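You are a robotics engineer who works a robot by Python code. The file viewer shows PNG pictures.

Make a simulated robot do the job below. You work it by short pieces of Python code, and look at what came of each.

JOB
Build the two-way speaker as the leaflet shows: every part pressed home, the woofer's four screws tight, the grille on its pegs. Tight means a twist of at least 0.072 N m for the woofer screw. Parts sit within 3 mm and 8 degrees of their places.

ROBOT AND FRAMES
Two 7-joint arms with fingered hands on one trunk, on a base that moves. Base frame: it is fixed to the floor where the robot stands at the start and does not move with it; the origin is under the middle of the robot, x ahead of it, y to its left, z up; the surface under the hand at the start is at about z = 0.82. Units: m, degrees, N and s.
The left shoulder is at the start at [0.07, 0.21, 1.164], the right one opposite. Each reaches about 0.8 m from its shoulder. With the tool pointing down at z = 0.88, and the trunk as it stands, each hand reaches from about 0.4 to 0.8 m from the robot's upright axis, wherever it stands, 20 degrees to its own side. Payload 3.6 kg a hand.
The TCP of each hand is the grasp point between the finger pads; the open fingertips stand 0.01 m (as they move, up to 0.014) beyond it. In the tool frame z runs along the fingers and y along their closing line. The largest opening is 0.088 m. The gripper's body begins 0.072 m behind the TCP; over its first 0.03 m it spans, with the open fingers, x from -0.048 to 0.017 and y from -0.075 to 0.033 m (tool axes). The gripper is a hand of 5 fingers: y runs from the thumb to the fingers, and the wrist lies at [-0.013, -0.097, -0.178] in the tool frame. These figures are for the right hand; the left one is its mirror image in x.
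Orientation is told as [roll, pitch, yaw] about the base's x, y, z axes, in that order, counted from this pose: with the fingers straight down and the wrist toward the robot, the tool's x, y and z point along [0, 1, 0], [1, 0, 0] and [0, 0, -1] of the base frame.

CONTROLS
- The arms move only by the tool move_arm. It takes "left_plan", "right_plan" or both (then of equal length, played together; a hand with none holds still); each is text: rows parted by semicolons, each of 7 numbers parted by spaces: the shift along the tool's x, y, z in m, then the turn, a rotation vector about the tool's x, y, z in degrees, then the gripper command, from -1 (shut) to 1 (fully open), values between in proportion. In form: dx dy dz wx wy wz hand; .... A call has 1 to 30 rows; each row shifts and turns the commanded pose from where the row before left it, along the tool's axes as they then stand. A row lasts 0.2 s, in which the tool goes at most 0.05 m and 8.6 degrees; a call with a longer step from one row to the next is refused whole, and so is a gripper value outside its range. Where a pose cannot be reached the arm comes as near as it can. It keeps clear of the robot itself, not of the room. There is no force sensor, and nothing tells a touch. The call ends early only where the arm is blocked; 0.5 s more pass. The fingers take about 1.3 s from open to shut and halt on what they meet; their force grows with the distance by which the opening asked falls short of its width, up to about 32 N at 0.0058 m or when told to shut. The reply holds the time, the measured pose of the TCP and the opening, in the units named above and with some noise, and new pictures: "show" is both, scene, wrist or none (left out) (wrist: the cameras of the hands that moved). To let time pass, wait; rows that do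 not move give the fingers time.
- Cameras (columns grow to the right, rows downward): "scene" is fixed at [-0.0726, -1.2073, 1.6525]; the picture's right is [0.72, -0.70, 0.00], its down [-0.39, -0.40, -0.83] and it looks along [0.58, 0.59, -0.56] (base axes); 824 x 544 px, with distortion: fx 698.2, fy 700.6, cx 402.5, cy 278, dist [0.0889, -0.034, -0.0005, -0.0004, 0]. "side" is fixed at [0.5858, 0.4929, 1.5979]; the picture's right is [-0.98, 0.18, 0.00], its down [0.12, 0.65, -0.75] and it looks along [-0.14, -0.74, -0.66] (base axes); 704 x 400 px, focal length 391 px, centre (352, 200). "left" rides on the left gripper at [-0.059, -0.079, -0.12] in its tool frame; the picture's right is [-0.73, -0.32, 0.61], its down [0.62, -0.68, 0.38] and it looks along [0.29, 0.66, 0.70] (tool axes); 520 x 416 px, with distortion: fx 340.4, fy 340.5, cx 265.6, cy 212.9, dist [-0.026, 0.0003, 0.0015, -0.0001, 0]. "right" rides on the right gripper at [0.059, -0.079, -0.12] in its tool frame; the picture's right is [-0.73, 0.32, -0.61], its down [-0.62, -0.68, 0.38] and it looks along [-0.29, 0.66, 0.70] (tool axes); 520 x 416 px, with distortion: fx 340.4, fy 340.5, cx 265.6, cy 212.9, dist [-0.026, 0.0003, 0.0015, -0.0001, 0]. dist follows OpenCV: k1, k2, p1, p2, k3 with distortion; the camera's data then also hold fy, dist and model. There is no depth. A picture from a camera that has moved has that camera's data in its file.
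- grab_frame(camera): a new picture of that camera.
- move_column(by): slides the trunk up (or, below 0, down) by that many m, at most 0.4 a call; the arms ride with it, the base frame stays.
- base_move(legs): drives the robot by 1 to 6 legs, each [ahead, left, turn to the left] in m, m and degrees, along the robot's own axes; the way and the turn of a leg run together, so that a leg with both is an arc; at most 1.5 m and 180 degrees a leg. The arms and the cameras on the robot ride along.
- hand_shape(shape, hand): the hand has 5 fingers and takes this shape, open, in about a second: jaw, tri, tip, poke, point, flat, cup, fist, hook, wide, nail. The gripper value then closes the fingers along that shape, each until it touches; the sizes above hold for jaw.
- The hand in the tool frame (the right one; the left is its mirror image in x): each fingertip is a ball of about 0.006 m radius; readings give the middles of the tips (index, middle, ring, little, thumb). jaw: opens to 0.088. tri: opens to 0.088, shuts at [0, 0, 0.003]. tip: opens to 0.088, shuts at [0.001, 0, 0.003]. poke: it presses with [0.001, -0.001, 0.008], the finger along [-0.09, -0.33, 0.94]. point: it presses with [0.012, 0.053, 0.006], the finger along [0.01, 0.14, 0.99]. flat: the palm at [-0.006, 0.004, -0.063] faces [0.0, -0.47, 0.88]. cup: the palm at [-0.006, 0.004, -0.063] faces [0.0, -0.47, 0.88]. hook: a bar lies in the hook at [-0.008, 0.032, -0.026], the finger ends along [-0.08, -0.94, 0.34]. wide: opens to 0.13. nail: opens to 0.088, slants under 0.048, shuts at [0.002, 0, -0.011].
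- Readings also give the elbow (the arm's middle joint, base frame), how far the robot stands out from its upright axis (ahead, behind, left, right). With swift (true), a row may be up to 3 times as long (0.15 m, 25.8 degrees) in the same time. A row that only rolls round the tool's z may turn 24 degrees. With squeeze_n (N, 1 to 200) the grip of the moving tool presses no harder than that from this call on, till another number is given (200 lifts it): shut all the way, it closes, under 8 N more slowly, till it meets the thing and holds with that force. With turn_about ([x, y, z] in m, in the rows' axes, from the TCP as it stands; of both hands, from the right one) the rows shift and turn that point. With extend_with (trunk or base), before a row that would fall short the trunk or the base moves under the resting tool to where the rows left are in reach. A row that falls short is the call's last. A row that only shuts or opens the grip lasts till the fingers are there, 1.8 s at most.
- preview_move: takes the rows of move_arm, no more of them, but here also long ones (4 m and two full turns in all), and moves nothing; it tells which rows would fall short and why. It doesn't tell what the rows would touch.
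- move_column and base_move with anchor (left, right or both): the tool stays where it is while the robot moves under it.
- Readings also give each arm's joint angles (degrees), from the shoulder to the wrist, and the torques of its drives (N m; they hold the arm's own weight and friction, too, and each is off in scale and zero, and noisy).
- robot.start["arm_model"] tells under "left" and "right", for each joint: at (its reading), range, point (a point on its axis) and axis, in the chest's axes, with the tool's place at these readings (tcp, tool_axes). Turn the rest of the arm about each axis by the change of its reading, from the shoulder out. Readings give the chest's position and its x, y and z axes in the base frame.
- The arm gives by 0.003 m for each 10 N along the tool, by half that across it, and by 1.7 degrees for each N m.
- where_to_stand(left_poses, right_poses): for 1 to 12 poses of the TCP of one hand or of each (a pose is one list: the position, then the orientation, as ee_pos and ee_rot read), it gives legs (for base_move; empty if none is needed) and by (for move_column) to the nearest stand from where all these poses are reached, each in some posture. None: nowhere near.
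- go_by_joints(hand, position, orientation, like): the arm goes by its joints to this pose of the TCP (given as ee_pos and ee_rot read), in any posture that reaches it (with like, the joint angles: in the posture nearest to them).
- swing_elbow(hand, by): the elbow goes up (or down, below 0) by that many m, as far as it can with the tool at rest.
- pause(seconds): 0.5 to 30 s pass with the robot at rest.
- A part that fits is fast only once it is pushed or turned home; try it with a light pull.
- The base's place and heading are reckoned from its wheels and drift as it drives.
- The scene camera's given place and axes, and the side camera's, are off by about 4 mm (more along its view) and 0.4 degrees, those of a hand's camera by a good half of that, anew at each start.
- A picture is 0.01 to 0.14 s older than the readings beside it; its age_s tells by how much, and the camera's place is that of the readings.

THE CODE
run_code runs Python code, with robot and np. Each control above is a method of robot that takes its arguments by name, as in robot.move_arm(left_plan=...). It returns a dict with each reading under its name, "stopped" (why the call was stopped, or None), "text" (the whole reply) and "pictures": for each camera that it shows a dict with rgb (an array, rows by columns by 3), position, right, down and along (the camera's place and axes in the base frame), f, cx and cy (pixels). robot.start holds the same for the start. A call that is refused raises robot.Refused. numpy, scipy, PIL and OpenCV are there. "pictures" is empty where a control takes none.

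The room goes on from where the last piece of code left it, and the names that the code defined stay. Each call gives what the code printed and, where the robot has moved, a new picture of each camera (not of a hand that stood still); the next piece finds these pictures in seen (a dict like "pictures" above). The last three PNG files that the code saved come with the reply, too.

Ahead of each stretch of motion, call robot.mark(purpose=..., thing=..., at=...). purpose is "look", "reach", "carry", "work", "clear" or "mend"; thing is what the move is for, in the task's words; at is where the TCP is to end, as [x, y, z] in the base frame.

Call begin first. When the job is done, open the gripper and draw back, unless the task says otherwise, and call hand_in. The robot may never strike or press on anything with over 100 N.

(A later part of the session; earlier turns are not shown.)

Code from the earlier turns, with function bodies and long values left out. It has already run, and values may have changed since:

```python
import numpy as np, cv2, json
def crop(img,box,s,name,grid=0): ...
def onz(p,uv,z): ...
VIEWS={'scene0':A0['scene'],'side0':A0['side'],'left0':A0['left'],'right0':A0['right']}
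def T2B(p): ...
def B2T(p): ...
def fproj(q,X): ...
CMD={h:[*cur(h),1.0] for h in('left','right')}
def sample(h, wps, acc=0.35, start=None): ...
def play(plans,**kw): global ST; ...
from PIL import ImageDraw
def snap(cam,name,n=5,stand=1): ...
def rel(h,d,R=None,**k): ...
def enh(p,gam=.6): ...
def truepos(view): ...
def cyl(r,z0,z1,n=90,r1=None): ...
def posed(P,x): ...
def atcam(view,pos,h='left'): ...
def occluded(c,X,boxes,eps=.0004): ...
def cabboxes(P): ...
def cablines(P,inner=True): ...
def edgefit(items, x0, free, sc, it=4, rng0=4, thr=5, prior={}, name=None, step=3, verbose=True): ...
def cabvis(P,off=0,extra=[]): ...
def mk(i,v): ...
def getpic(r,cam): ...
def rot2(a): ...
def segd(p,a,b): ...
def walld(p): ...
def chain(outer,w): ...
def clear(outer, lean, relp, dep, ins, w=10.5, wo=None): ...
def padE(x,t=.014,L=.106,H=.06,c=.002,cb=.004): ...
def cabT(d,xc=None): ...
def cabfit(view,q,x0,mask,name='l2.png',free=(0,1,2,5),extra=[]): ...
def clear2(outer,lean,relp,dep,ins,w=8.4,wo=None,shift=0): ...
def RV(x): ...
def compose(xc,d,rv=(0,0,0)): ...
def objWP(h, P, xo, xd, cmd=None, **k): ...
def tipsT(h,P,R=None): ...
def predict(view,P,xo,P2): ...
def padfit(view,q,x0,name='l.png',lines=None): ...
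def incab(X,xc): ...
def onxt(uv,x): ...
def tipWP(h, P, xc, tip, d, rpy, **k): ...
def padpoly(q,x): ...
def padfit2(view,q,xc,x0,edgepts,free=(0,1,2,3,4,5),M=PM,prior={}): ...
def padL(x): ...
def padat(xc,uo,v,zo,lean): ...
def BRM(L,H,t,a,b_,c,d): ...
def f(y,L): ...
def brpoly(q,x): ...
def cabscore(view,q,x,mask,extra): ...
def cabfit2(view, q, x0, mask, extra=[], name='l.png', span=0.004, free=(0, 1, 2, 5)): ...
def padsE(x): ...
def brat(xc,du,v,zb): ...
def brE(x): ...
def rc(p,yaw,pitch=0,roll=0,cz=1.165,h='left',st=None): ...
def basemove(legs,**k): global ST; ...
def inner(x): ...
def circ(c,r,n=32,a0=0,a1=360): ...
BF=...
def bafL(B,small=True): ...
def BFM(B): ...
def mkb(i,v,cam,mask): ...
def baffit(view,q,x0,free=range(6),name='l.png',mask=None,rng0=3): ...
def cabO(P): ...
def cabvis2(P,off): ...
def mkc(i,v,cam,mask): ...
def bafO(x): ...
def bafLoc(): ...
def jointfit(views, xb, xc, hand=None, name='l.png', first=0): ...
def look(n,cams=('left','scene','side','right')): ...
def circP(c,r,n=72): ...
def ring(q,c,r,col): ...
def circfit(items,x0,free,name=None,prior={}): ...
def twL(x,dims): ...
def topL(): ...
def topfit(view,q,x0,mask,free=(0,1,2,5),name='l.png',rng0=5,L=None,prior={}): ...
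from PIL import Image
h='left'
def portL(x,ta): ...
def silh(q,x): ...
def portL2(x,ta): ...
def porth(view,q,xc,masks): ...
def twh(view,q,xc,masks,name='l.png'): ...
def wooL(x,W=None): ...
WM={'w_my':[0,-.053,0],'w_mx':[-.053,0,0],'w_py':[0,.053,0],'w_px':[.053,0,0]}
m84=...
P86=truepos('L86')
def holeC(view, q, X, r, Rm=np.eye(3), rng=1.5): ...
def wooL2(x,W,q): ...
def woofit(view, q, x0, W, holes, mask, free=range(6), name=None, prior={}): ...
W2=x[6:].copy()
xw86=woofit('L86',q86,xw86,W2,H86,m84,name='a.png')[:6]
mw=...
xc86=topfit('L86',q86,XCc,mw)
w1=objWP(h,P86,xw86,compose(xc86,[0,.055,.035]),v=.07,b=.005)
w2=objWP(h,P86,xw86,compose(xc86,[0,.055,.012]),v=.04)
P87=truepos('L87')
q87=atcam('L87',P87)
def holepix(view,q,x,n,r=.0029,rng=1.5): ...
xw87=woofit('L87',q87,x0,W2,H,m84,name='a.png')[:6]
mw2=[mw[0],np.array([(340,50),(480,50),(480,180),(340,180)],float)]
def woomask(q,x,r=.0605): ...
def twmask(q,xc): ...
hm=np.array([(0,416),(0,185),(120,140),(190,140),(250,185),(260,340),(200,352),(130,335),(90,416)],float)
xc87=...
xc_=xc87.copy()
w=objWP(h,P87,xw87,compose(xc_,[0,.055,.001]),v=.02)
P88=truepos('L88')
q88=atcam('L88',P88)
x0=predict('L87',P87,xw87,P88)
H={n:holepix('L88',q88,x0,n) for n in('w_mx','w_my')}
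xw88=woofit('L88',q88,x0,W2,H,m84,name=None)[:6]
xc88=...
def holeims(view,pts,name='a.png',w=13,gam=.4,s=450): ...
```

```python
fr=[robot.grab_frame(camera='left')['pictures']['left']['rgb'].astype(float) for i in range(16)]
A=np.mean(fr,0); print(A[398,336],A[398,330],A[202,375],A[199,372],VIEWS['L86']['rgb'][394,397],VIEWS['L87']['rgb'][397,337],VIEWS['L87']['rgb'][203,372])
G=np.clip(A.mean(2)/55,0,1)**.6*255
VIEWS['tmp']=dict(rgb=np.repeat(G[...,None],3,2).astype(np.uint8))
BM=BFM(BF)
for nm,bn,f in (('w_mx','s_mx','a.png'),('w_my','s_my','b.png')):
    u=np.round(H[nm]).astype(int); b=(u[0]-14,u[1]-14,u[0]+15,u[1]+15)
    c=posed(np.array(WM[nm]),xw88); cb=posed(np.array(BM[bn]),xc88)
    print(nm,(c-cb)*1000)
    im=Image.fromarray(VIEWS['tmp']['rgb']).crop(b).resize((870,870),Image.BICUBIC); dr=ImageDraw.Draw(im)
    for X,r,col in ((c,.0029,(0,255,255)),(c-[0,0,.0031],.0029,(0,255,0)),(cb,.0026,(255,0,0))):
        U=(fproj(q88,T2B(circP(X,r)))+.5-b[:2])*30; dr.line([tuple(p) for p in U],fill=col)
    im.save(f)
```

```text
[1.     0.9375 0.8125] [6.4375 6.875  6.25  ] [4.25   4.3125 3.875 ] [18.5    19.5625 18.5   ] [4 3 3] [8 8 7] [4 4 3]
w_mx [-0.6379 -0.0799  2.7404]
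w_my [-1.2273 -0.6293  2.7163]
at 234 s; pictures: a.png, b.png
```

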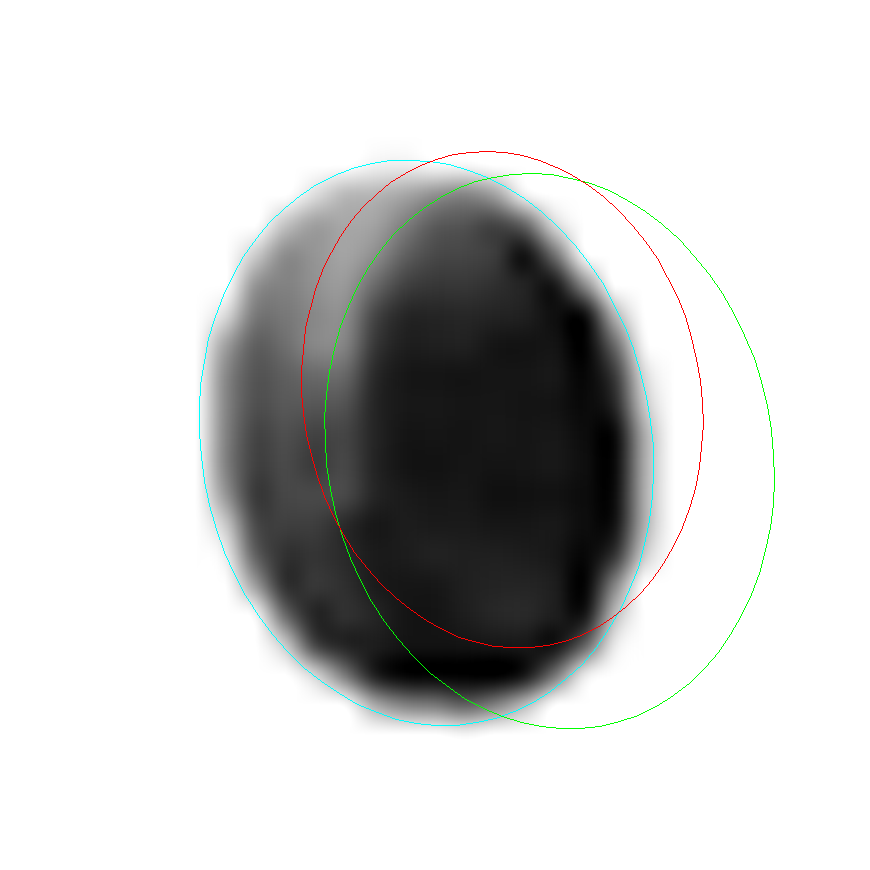

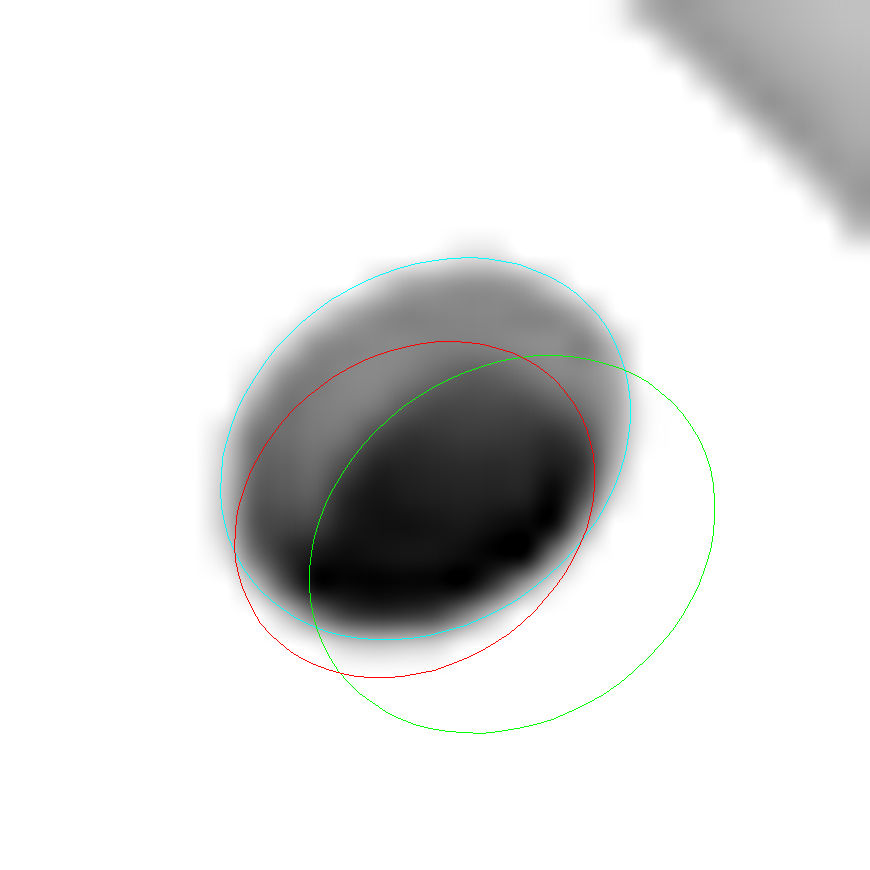

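```python
xd=xw88.copy(); xd[5]+=1.15; xd[:2]+=[.0004,.0005]; xd[3:5]=xw88[3:5]
wu=rel(h,[0,0,.0032],v=.02,b=0)
w=objWP(h,P88,xw88,xd,v=.01,w=4,b=0); w['p']=w['p']+[0,0,.0032]
robot.mark(purpose='carry',thing='woofer',at=list(w['p']))
play({h:sample(h,[wu,w])},squeeze_n=18)
def woocheck(n,vprev,Pprev,xwprev,xcprev):
    v='L%d'%n; snap('left',v,n=16); P=truepos(v); q=atcam(v,P)
    x0=predict(vprev,Pprev,xwprev,P)
    H={k:holepix(v,q,x0,k,rng=3) for k in('w_mx','w_my')}
    xw=woofit(v,q,x0,W2,H,m84)[:6]
    xc=topfit(v,q,xcprev,[hm,woomask(q,xw),twmask(q,xcprev)],prior={1:(-.5387,.002),2:(.9193,.002)},rng0=4,name=None)
    print('woofer in cab',incab(xw[:3],xc)*1000,xw[3:],xc[5])
    G=(np.clip(VIEWS[v]['rgb'].mean(2)/55,0,1)**.6*255).astype(np.uint8); ims=[]
    for nm,bn in (('w_mx','s_mx'),('w_my','s_my')):
        u=np.round(H[nm]).astype(int); b=(u[0]-14,u[1]-14,u[0]+15,u[1]+15)
        c=posed(np.array(WM[nm]),xw); cb=posed(np.array(BM[bn]),xc); print(nm,(c-cb)*1000)
        im=Image.fromarray(G).convert('RGB').crop(b).resize((696,696),Image.BICUBIC); dr=ImageDraw.Draw(im)
        for X,r,col in ((c,.0029,(0,255,255)),(c-[0,0,.0031],.0029,(0,255,0)),(cb,.0026,(255,0,0))):
            U=(fproj(q,T2B(circP(X,r)))+.5-b[:2])*24; dr.line([tuple(p) for p in U],fill=col)
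        ims.append(np.array(im))
    Image.fromarray(np.hstack(ims)).save('a.png')
    return P,xw,xc
P89,xw89,xc89=woocheck(89,'L88',P88,xw88,xc88)
```

```text
TEXT: ["left joints allow a turn about the tool's z of: [50.0, -60.0]"]
left t 234.9 T [ 0.6279 -0.4824  0.9271] rpy [-0.8 -1.7 -3.3] err mm [-0.9  1.   0.7] deg [-0.1  0.2  0. ] w 0.0104 chest 1.1639 
   q [97.0, 9.5, -109.2, 93.1, 54.8, -67.3, 92.8] 
   tq [21.6, 0.29, 5.89, -1.05, -1.06, -0.09, 0.18] stopped None
L89 tool by cam pose [ 0.6283 -0.4828  0.9273] minus cmd [-0.6  0.6  0.9] [ 0.12  0.   -0.06]
L89 [ 628.86 -484.12  923.19    2.68   -1.45   -0.55] hole res [[-0.13, 0.06], [-0.32, -0.07]] med 0.27
edgefit [ 626.29 -538.66  919.79   -1.64] n 123 med 0.12 sd [0.17 0.32 0.21 0.23]
woofer in cab [ 1.0062 54.5972  3.403 ] [ 2.6761 -1.4535 -0.546 ] -1.6402095812650568
w_mx [ 0.992  -1.4123  2.0709]
w_my [ 2.0379 -0.3929  0.9223]
at 235 s; pictures: scene, side, a.png
```

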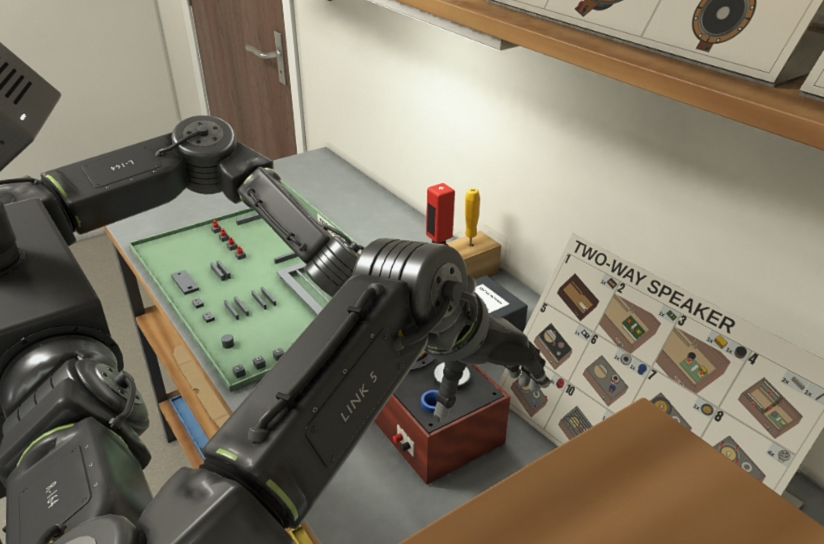

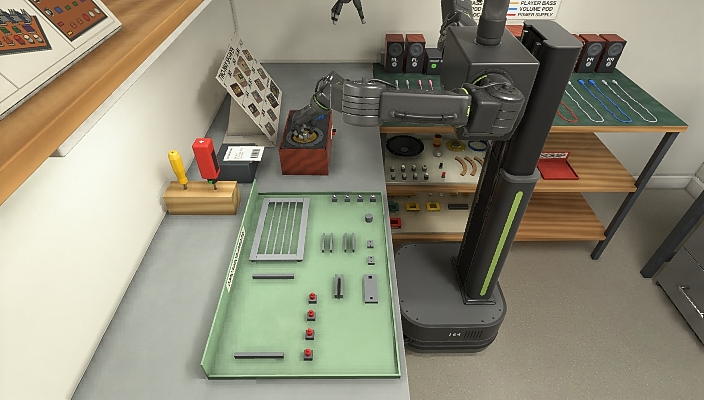

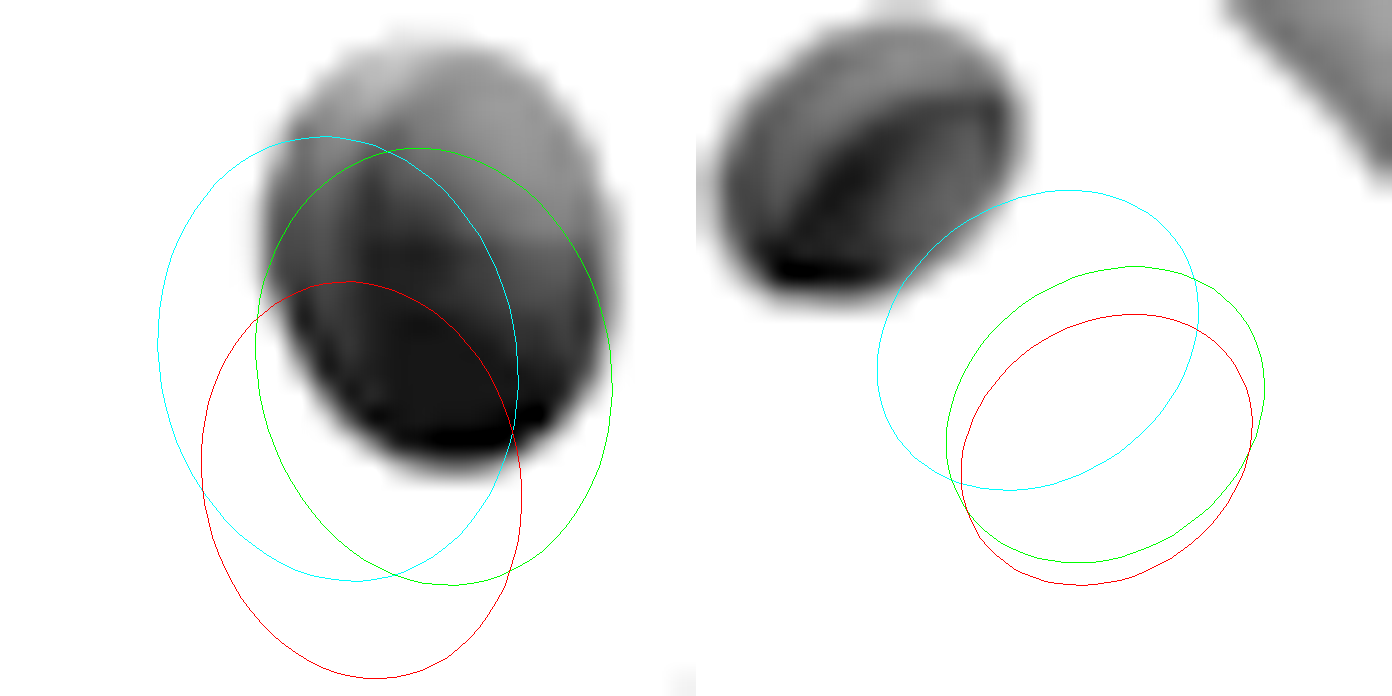

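```python
def darkblob(view,u,w=16):
    from scipy import ndimage as ni
    g=VIEWS[view]['rgb'].mean(2); x0,y0=int(u[0])-w,int(u[1])-w; s=g[max(y0,0):y0+2*w+1,x0:x0+2*w+1]
    th=np.median(s)*.62; lab,n=ni.label(s<th); best=None
    for i in range(1,n+1):
        ys,xs=np.nonzero(lab==i)
        if 30<len(xs)<400:
            c=np.array([xs.mean()+x0,ys.mean()+max(y0,0)])
            if best is None or np.linalg.norm(c-u)<np.linalg.norm(best-u): best=c
    return best
def woocheck(n,vprev,Pprev,xwprev,xcprev,new=True):
    v='L%d'%n
    if new: snap('left',v,n=16)
    P=truepos(v); q=atcam(v,P)
    x0=predict(vprev,Pprev,xwprev,P); H={}
    for k in('w_mx','w_my'):
        u=darkblob(v,fproj(q,T2B(posed(np.array(WM[k]),x0)))[0]); X=B2T(onz(q,u,x0[2]))
        H[k]=fproj(q,T2B(holeC(v,q,X,.0029,RV(x0),1.5)))[0]
    print(H)
    xw=woofit(v,q,x0,W2,H,m84); xw=woofit(v,q,xw,W2,H,m84,name='l.png')[:6]
    xc=topfit(v,q,xcprev,[hm,woomask(q,xw),twmask(q,xcprev)],prior={1:(-.5387,.002),2:(.9193,.002)},rng0=4,name=None)
    print('woofer in cab',incab(xw[:3],xc)*1000,xw[3:],xc[5])
    G=(np.clip(VIEWS[v]['rgb'].mean(2)/55,0,1)**.6*255).astype(np.uint8); ims=[]
    for nm,bn in (('w_mx','s_mx'),('w_my','s_my')):
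        u=np.round(H[nm]).astype(int); b=(u[0]-14,u[1]-14,u[0]+15,u[1]+15)
        c=posed(np.array(WM[nm]),xw); cb=posed(np.array(BM[bn]),xc); print(nm,(c-cb)*1000)
        im=Image.fromarray(G).convert('RGB').crop(b).resize((696,696),Image.BICUBIC); dr=ImageDraw.Draw(im)
        for X,r,col in ((c,.0029,(0,255,255)),(c-[0,0,.0031],.0029,(0,255,0)),(cb,.0026,(255,0,0))):
            U=(fproj(q,T2B(circP(X,r)))+.5-b[:2])*24; dr.line([tuple(p) for p in U],fill=col)
        ims.append(np.array(im))
    Image.fromarray(np.hstack(ims)).save('a.png')
    return P,xw,xc
P89,xw89,xc89=woocheck(89,'L88',P88,xw88,xc88,new=False)
print(VIEWS['L87']['tips'],'\n',VIEWS['L88']['tips'],'\n',VIEWS['L89']['tips'])
Image.fromarray(np.hstack([enh(VIEWS[k])[200:350,210:340] for k in('L87','L88','L89')])).resize((1560,600),Image.LANCZOS).save('b.png')
```

```text
{'w_mx': array([342.7194, 390.8399]), 'w_my': array([368.5992, 196.1333])}
L89 [ 628.54 -484.03  923.76   -0.22    0.61    3.01] hole res [[0.03, 0.06], [-0.08, 0.06]] med 0.12
L89 [ 628.54 -484.03  923.79   -0.18    0.59    3.01] hole res [[0.03, 0.06], [-0.08, 0.05]] med 0.13
edgefit [ 626.29 -538.66  919.79   -1.64] n 123 med 0.12 sd [0.17 0.32 0.21 0.23]
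woofer in cab [ 0.6872 54.67    4.0055] [-0.1773  0.5862  3.0132] -1.6402095812650568
w_mx [ 0.7318 -4.6517  4.5518]
w_my [ 4.9813 -0.2977  4.1552]
[[-0.0066, 0.0115, 0.0023], [0.0088, 0.0096, 0.0026], [0.0209, -0.0048, -0.0551], [0.0313, -0.0041, -0.0579], [0.0005, -0.0136, 0.002]] 
 [[-0.0066, 0.0115, 0.0023], [0.0063, 0.0109, 0.0028], [0.0209, -0.0048, -0.0551], [0.0313, -0.0041, -0.0579], [0.0005, -0.0136, 0.002]] 
 [[-0.0067, 0.0122, 0.0045], [0.0077, 0.0102, 0.0033], [0.0209, -0.0048, -0.0551], [0.0313, -0.0041, -0.0579], [0.0, -0.0129, 0.0021]]
at 235 s; pictures: l.png, a.png, b.png
```

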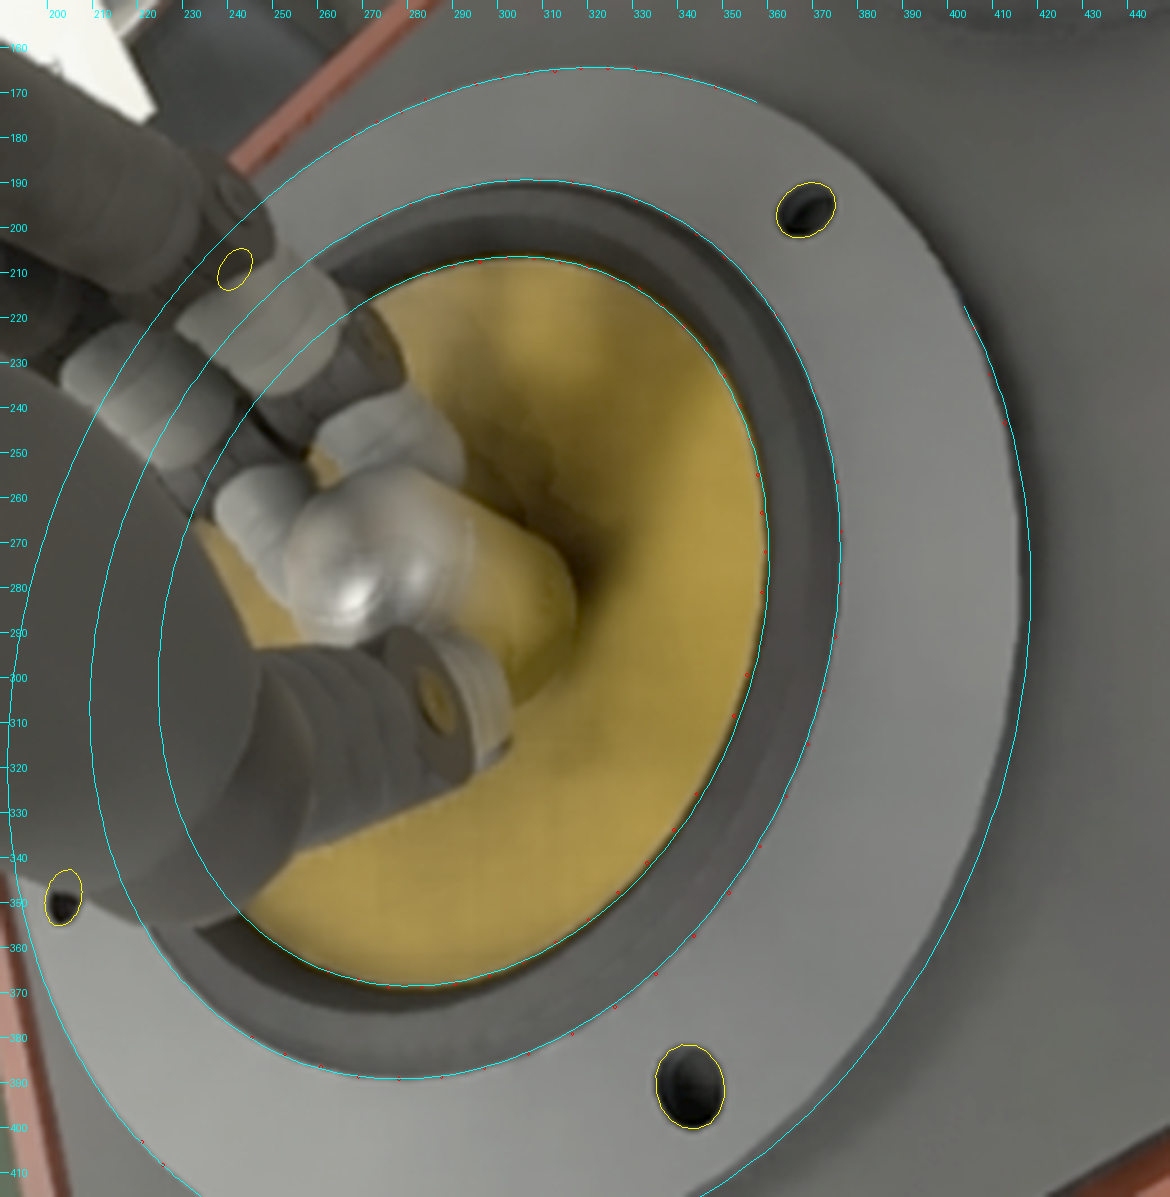

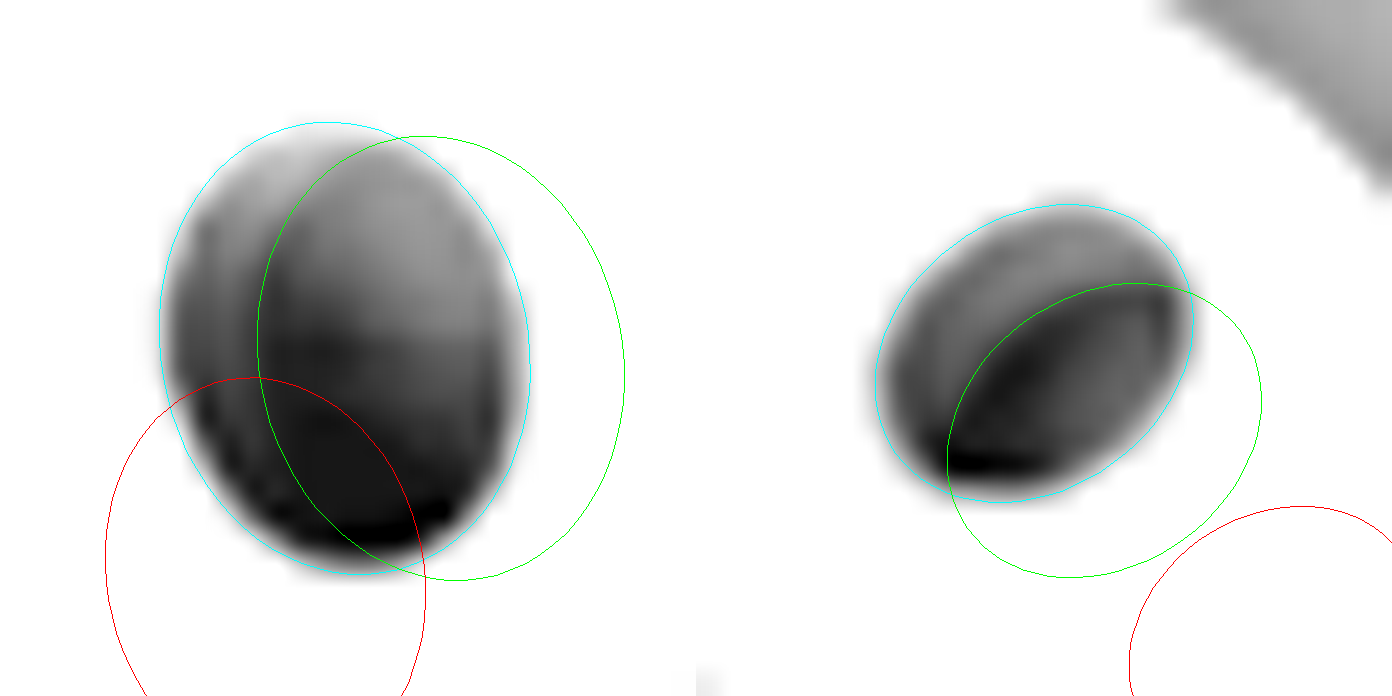

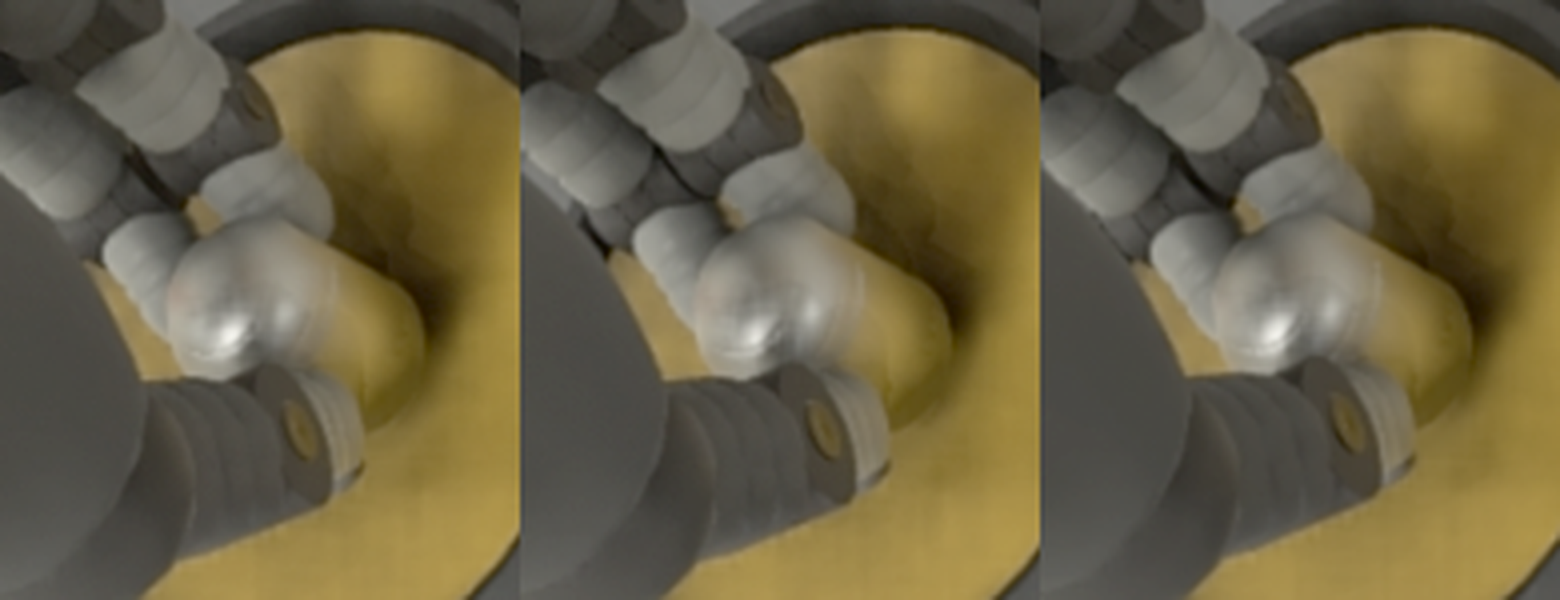

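```python
def wootgt(xc,z,yaw=-1.33):
    return np.r_[posed(np.array([0,.055,z]),xc),0,0,yaw]
w=objWP(h,P89,xw89,wootgt(xc89,.0040),v=.01,w=8,b=0); w2=dict(w); w2['p']=w['p']-[0,0,.0014]
robot.mark(purpose='carry',thing='woofer',at=list(w2['p']))
play({h:sample(h,[w,w2])},squeeze_n=18)
P90,xw90,xc90=woocheck(90,'L89',P89,xw89,xc89)
```

```text
TEXT: ["left joints allow a turn about the tool's z of: [50.0, -70.0]"]
left t 236.4 T [ 0.6285 -0.4819  0.9252] rpy [-1.  -2.2 -7.6] err mm [0.3 1.2 0.2] deg [-0.5  0.3  0. ] w 0.011 chest 1.1639 
   q [96.9, 10.9, -109.4, 94.2, 53.8, -64.5, 89.6] 
   tq [21.14, 0.64, 6.01, -0.54, -0.72, 0.08, 0.22] stopped None
L90 tool by cam pose [ 0.6285 -0.4827  0.9257] minus cmd [0.3 0.4 0.7] [-0.02  0.2  -0.04]
{'w_mx': array([343.7024, 390.9125]), 'w_my': array([369.4467, 196.3453])}
L90 [ 628.72 -483.95  922.15    0.51   -0.27   -1.28] hole res [[0.04, 0.04], [-0.04, 0.05]] med 0.13
L90 [ 628.74 -483.94  922.08    0.41   -0.29   -1.32] hole res [[0.03, 0.04], [-0.06, 0.05]] med 0.13
edgefit [ 627.17 -538.52  919.17   -1.86] n 129 med 0.14 sd [0.16 0.33 0.22 0.25]
woofer in cab [-0.1952 54.6005  2.9101] [ 0.4148 -0.287  -1.3205] -1.860329645856126
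w_mx [-0.2212 -0.8911  2.6491]
w_my [ 0.2921 -0.4054  2.5234]
at 236 s; pictures: scene, left, side, l.png, a.png
```

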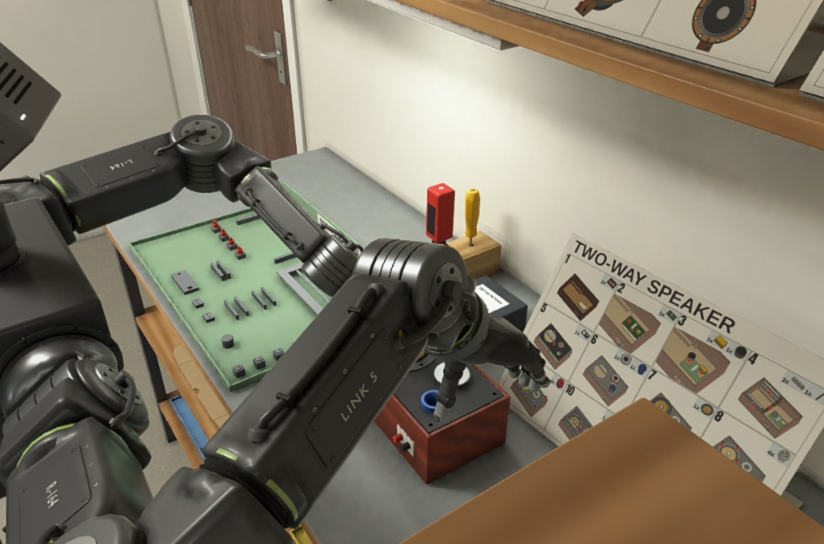

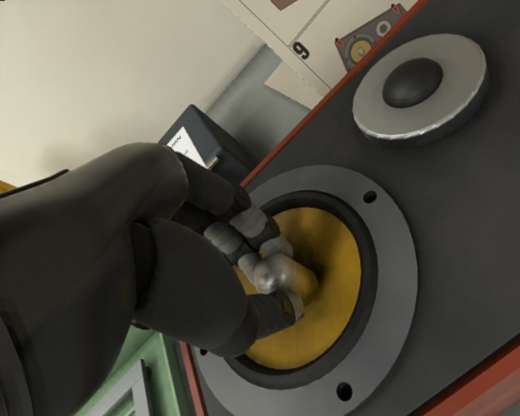

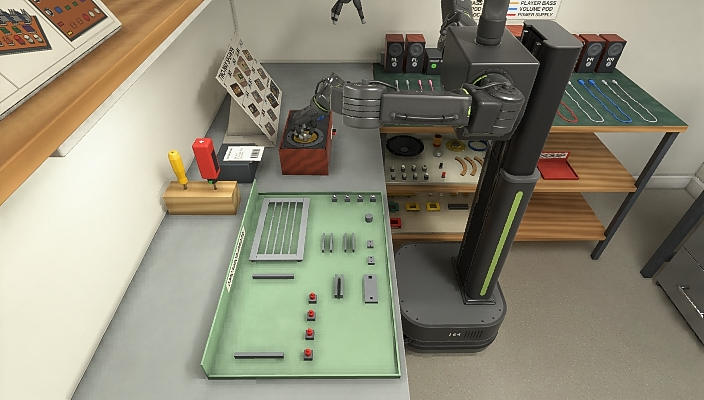

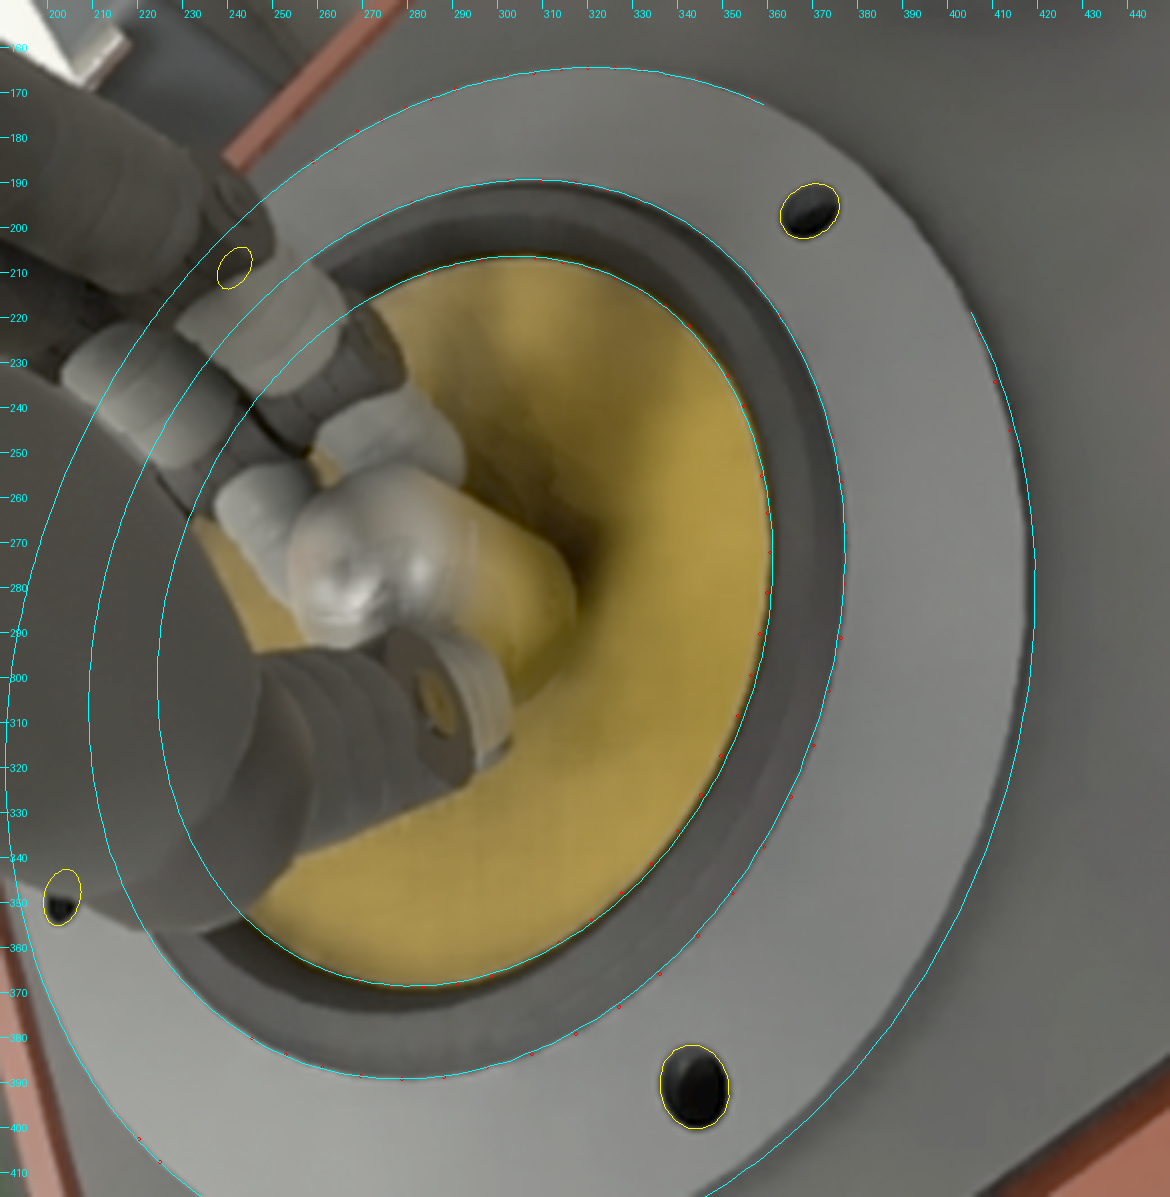

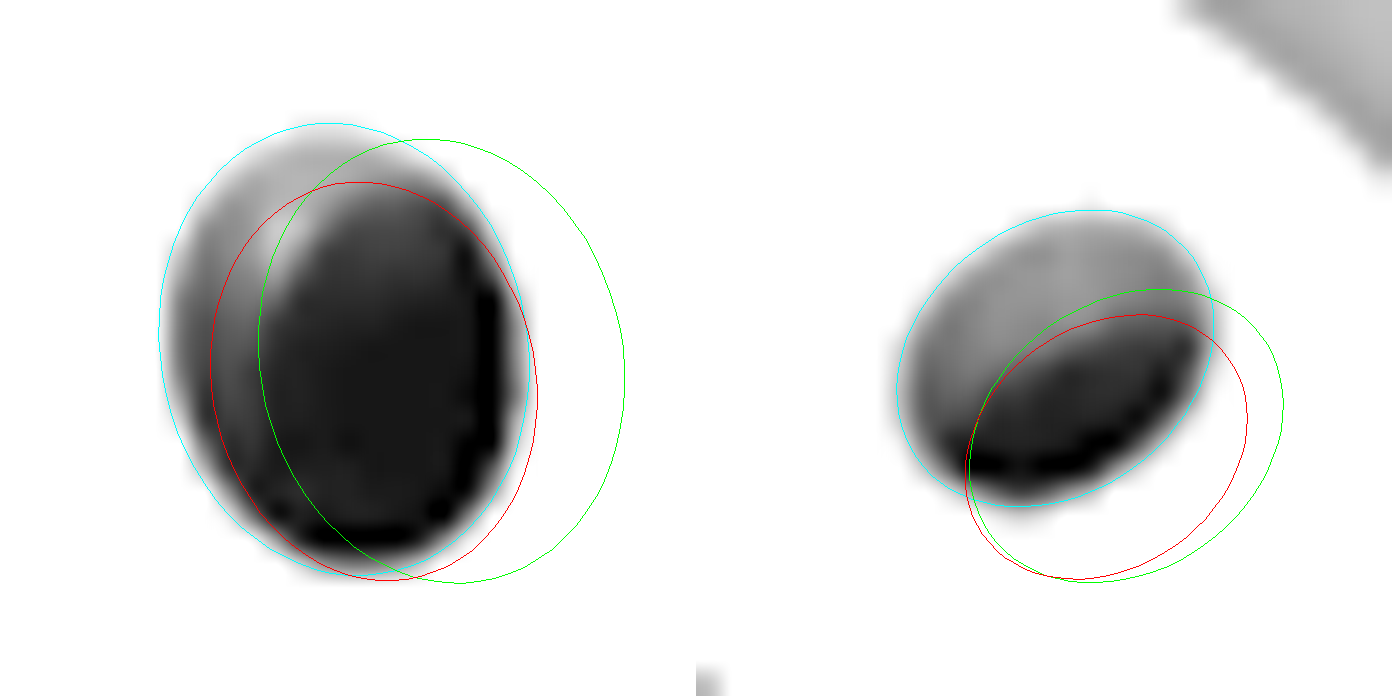

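```python
robot.mark(purpose='work',thing='woofer',at=list(CMD[h][0]+[0,0,-.0065]))
play({h:sample(h,[rel(h,[0,0,-.0065],v=.015)])},squeeze_n=18)
play({h:sample(h,[rel(h,[0,0,.0045],v=.015)])},squeeze_n=18)
P91,xw91,xc91=woocheck(91,'L90',P90,xw90,xc90)
```

```text
TEXT: ["left joints allow a turn about the tool's z of: [50.0, -70.0]"]
left t 237.4 T [ 0.6268 -0.4812  0.9246] rpy [-0.8 -2.8 -7.5] err mm [-1.4  1.9  6.1] deg [-0.3 -0.3  0.2] w 0.0113 chest 1.1634 
   q [96.5, 10.8, -109.5, 94.2, 52.9, -64.5, 90.1] 
   tq [12.78, -1.09, 1.94, 0.45, 0.55, -0.12, 0.04] stopped None
TEXT: ["left joints allow a turn about the tool's z of: [50.0, -70.0]"]
left t 238.0 T [ 0.6267 -0.4812  0.9249] rpy [-0.7 -2.6 -7.5] err mm [-1.5  1.9  1.9] deg [-0.2 -0.2  0.2] w 0.0111 chest 1.1653 
   q [96.6, 10.7, -109.8, 94.2, 53.1, -64.3, 90.3] 
   tq [17.67, 0.14, 4.24, 0.21, 0.08, 0.02, -0.02] stopped None
L91 tool by cam pose [ 0.6263 -0.4816  0.9258] minus cmd [-1.9  1.5  2.8] [-0.15 -0.01  0.18]
{'w_mx': array([341.0454, 390.752 ]), 'w_my': array([368.4463, 195.636 ])}
L91 [ 626.97 -482.96  923.05    0.57   -0.03   -1.56] hole res [[0.02, 0.05], [-0.05, 0.02]] med 0.12
L91 [ 626.97 -482.96  923.05    0.56   -0.03   -1.56] hole res [[0.02, 0.05], [-0.05, 0.02]] med 0.12
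edgefit [ 626.7  -540.64  918.69   -2.12] n 115 med 0.14 sd [6.03 3.94 4.37 0.26]
woofer in cab [-1.8521 57.6562  4.3549] [ 0.5595 -0.0305 -1.558 ] -2.115584303502907
w_mx [-1.7693  2.2073  4.3337]
w_my [-1.2371  2.7087  3.837 ]
at 238 s; pictures: scene, side, l.png, a.png
```

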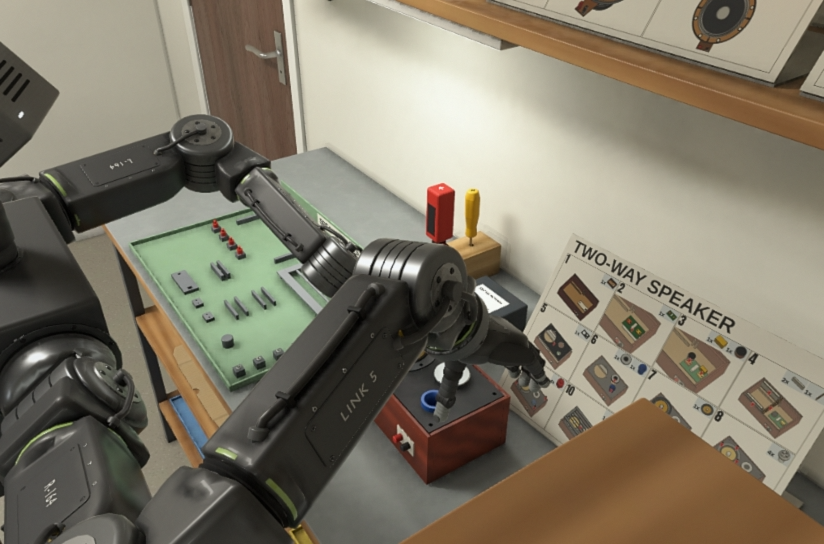

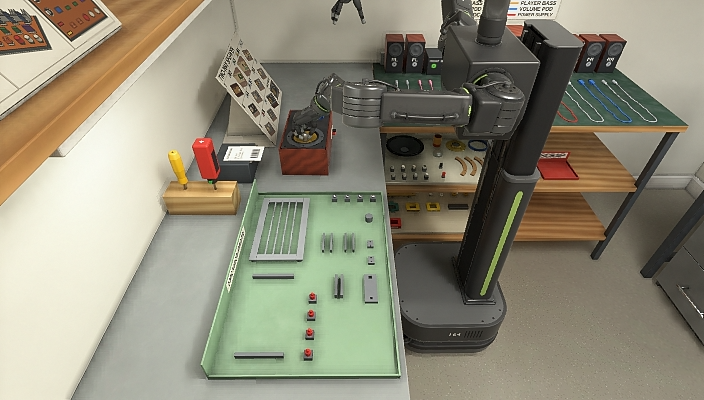

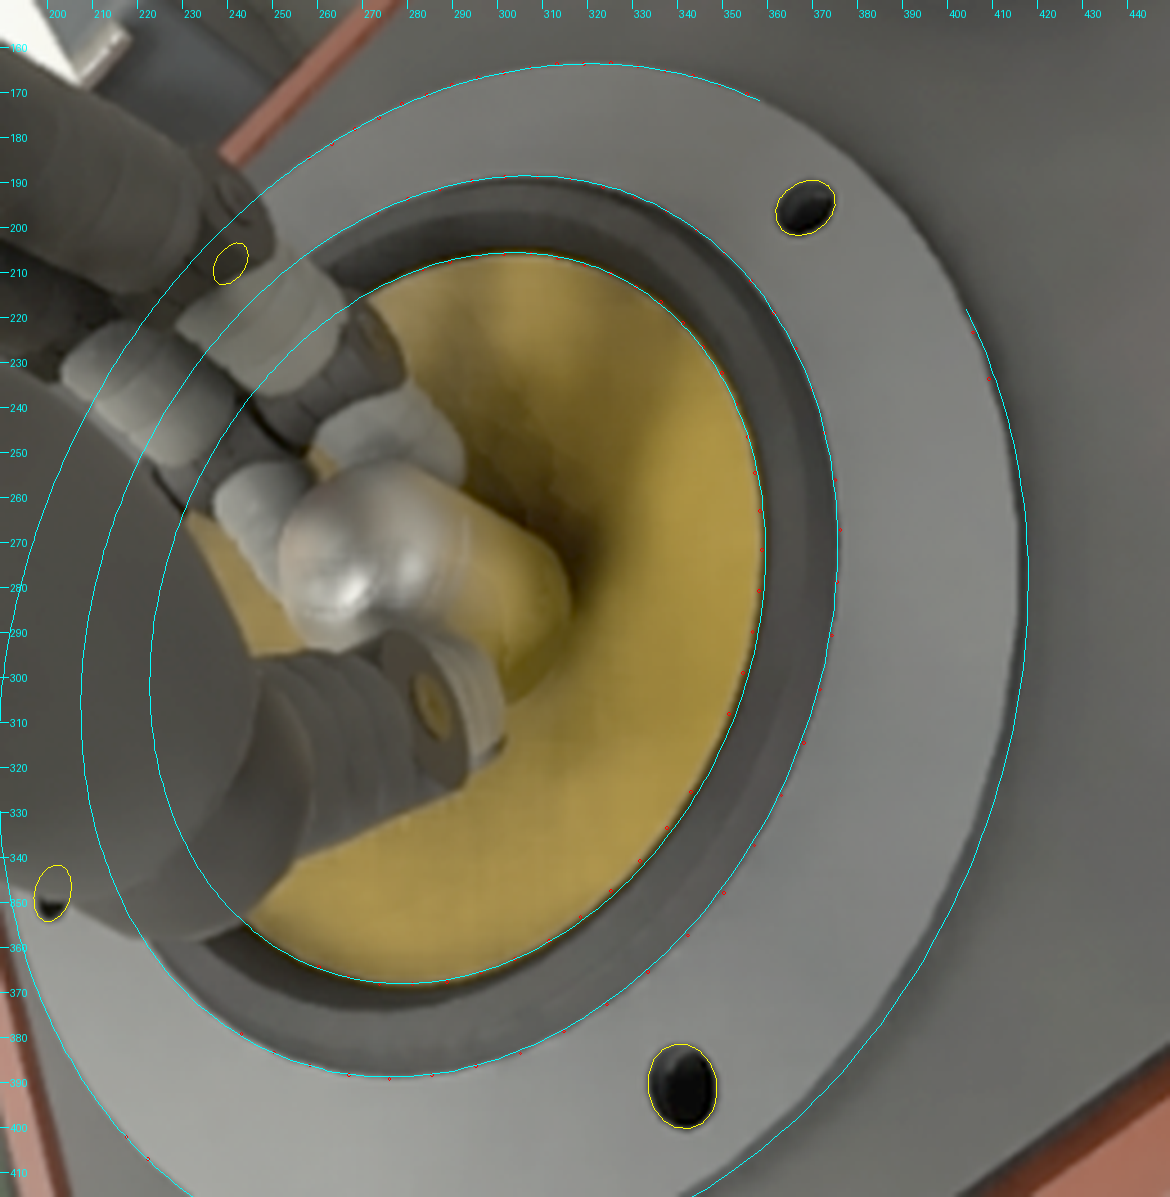

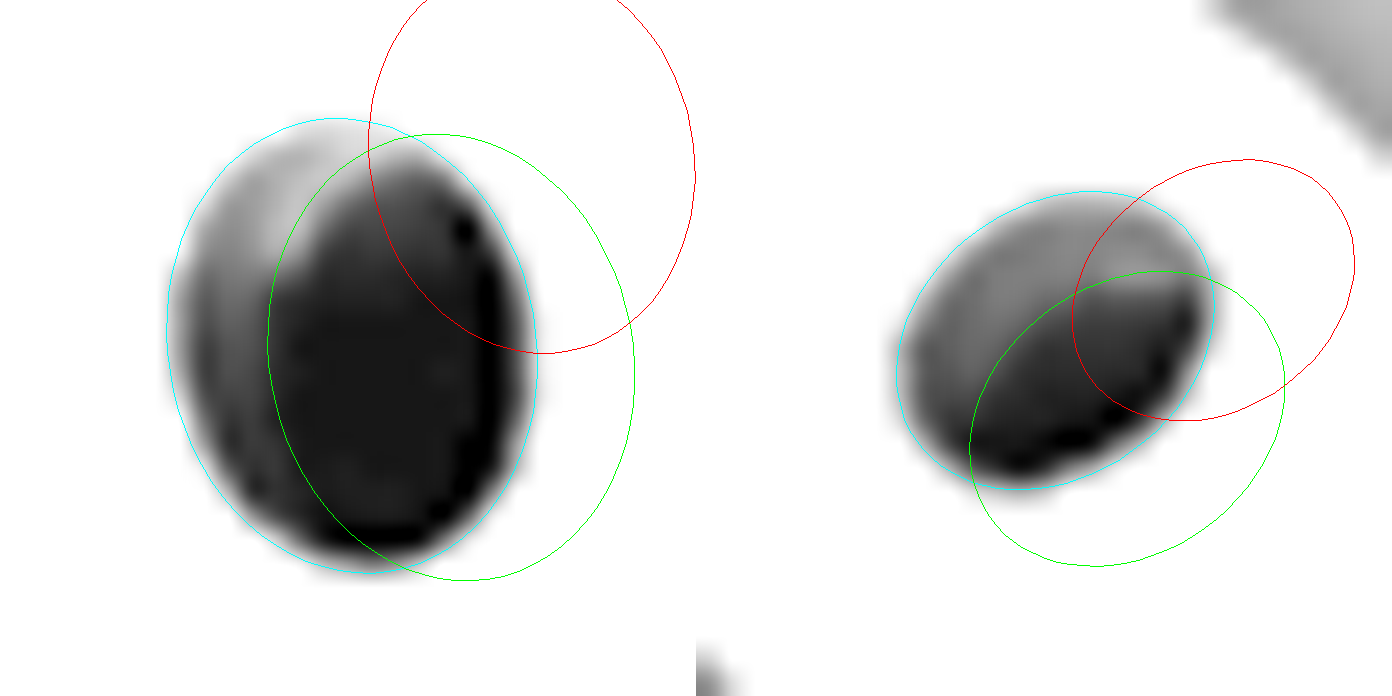

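```python
crop(enh(VIEWS['L76'],.9),(235,130,385,205),9,'a.png',10)
Image.fromarray(np.hstack([enh(VIEWS[k],.8) for k in('L58','L59','L60')])).save('b.png')
crop(enh(VIEWS['S83'],.8),(410,170,520,290),9,'c.png',10)
```

```text
at 238 s; pictures: a.png, b.png, c.png
```

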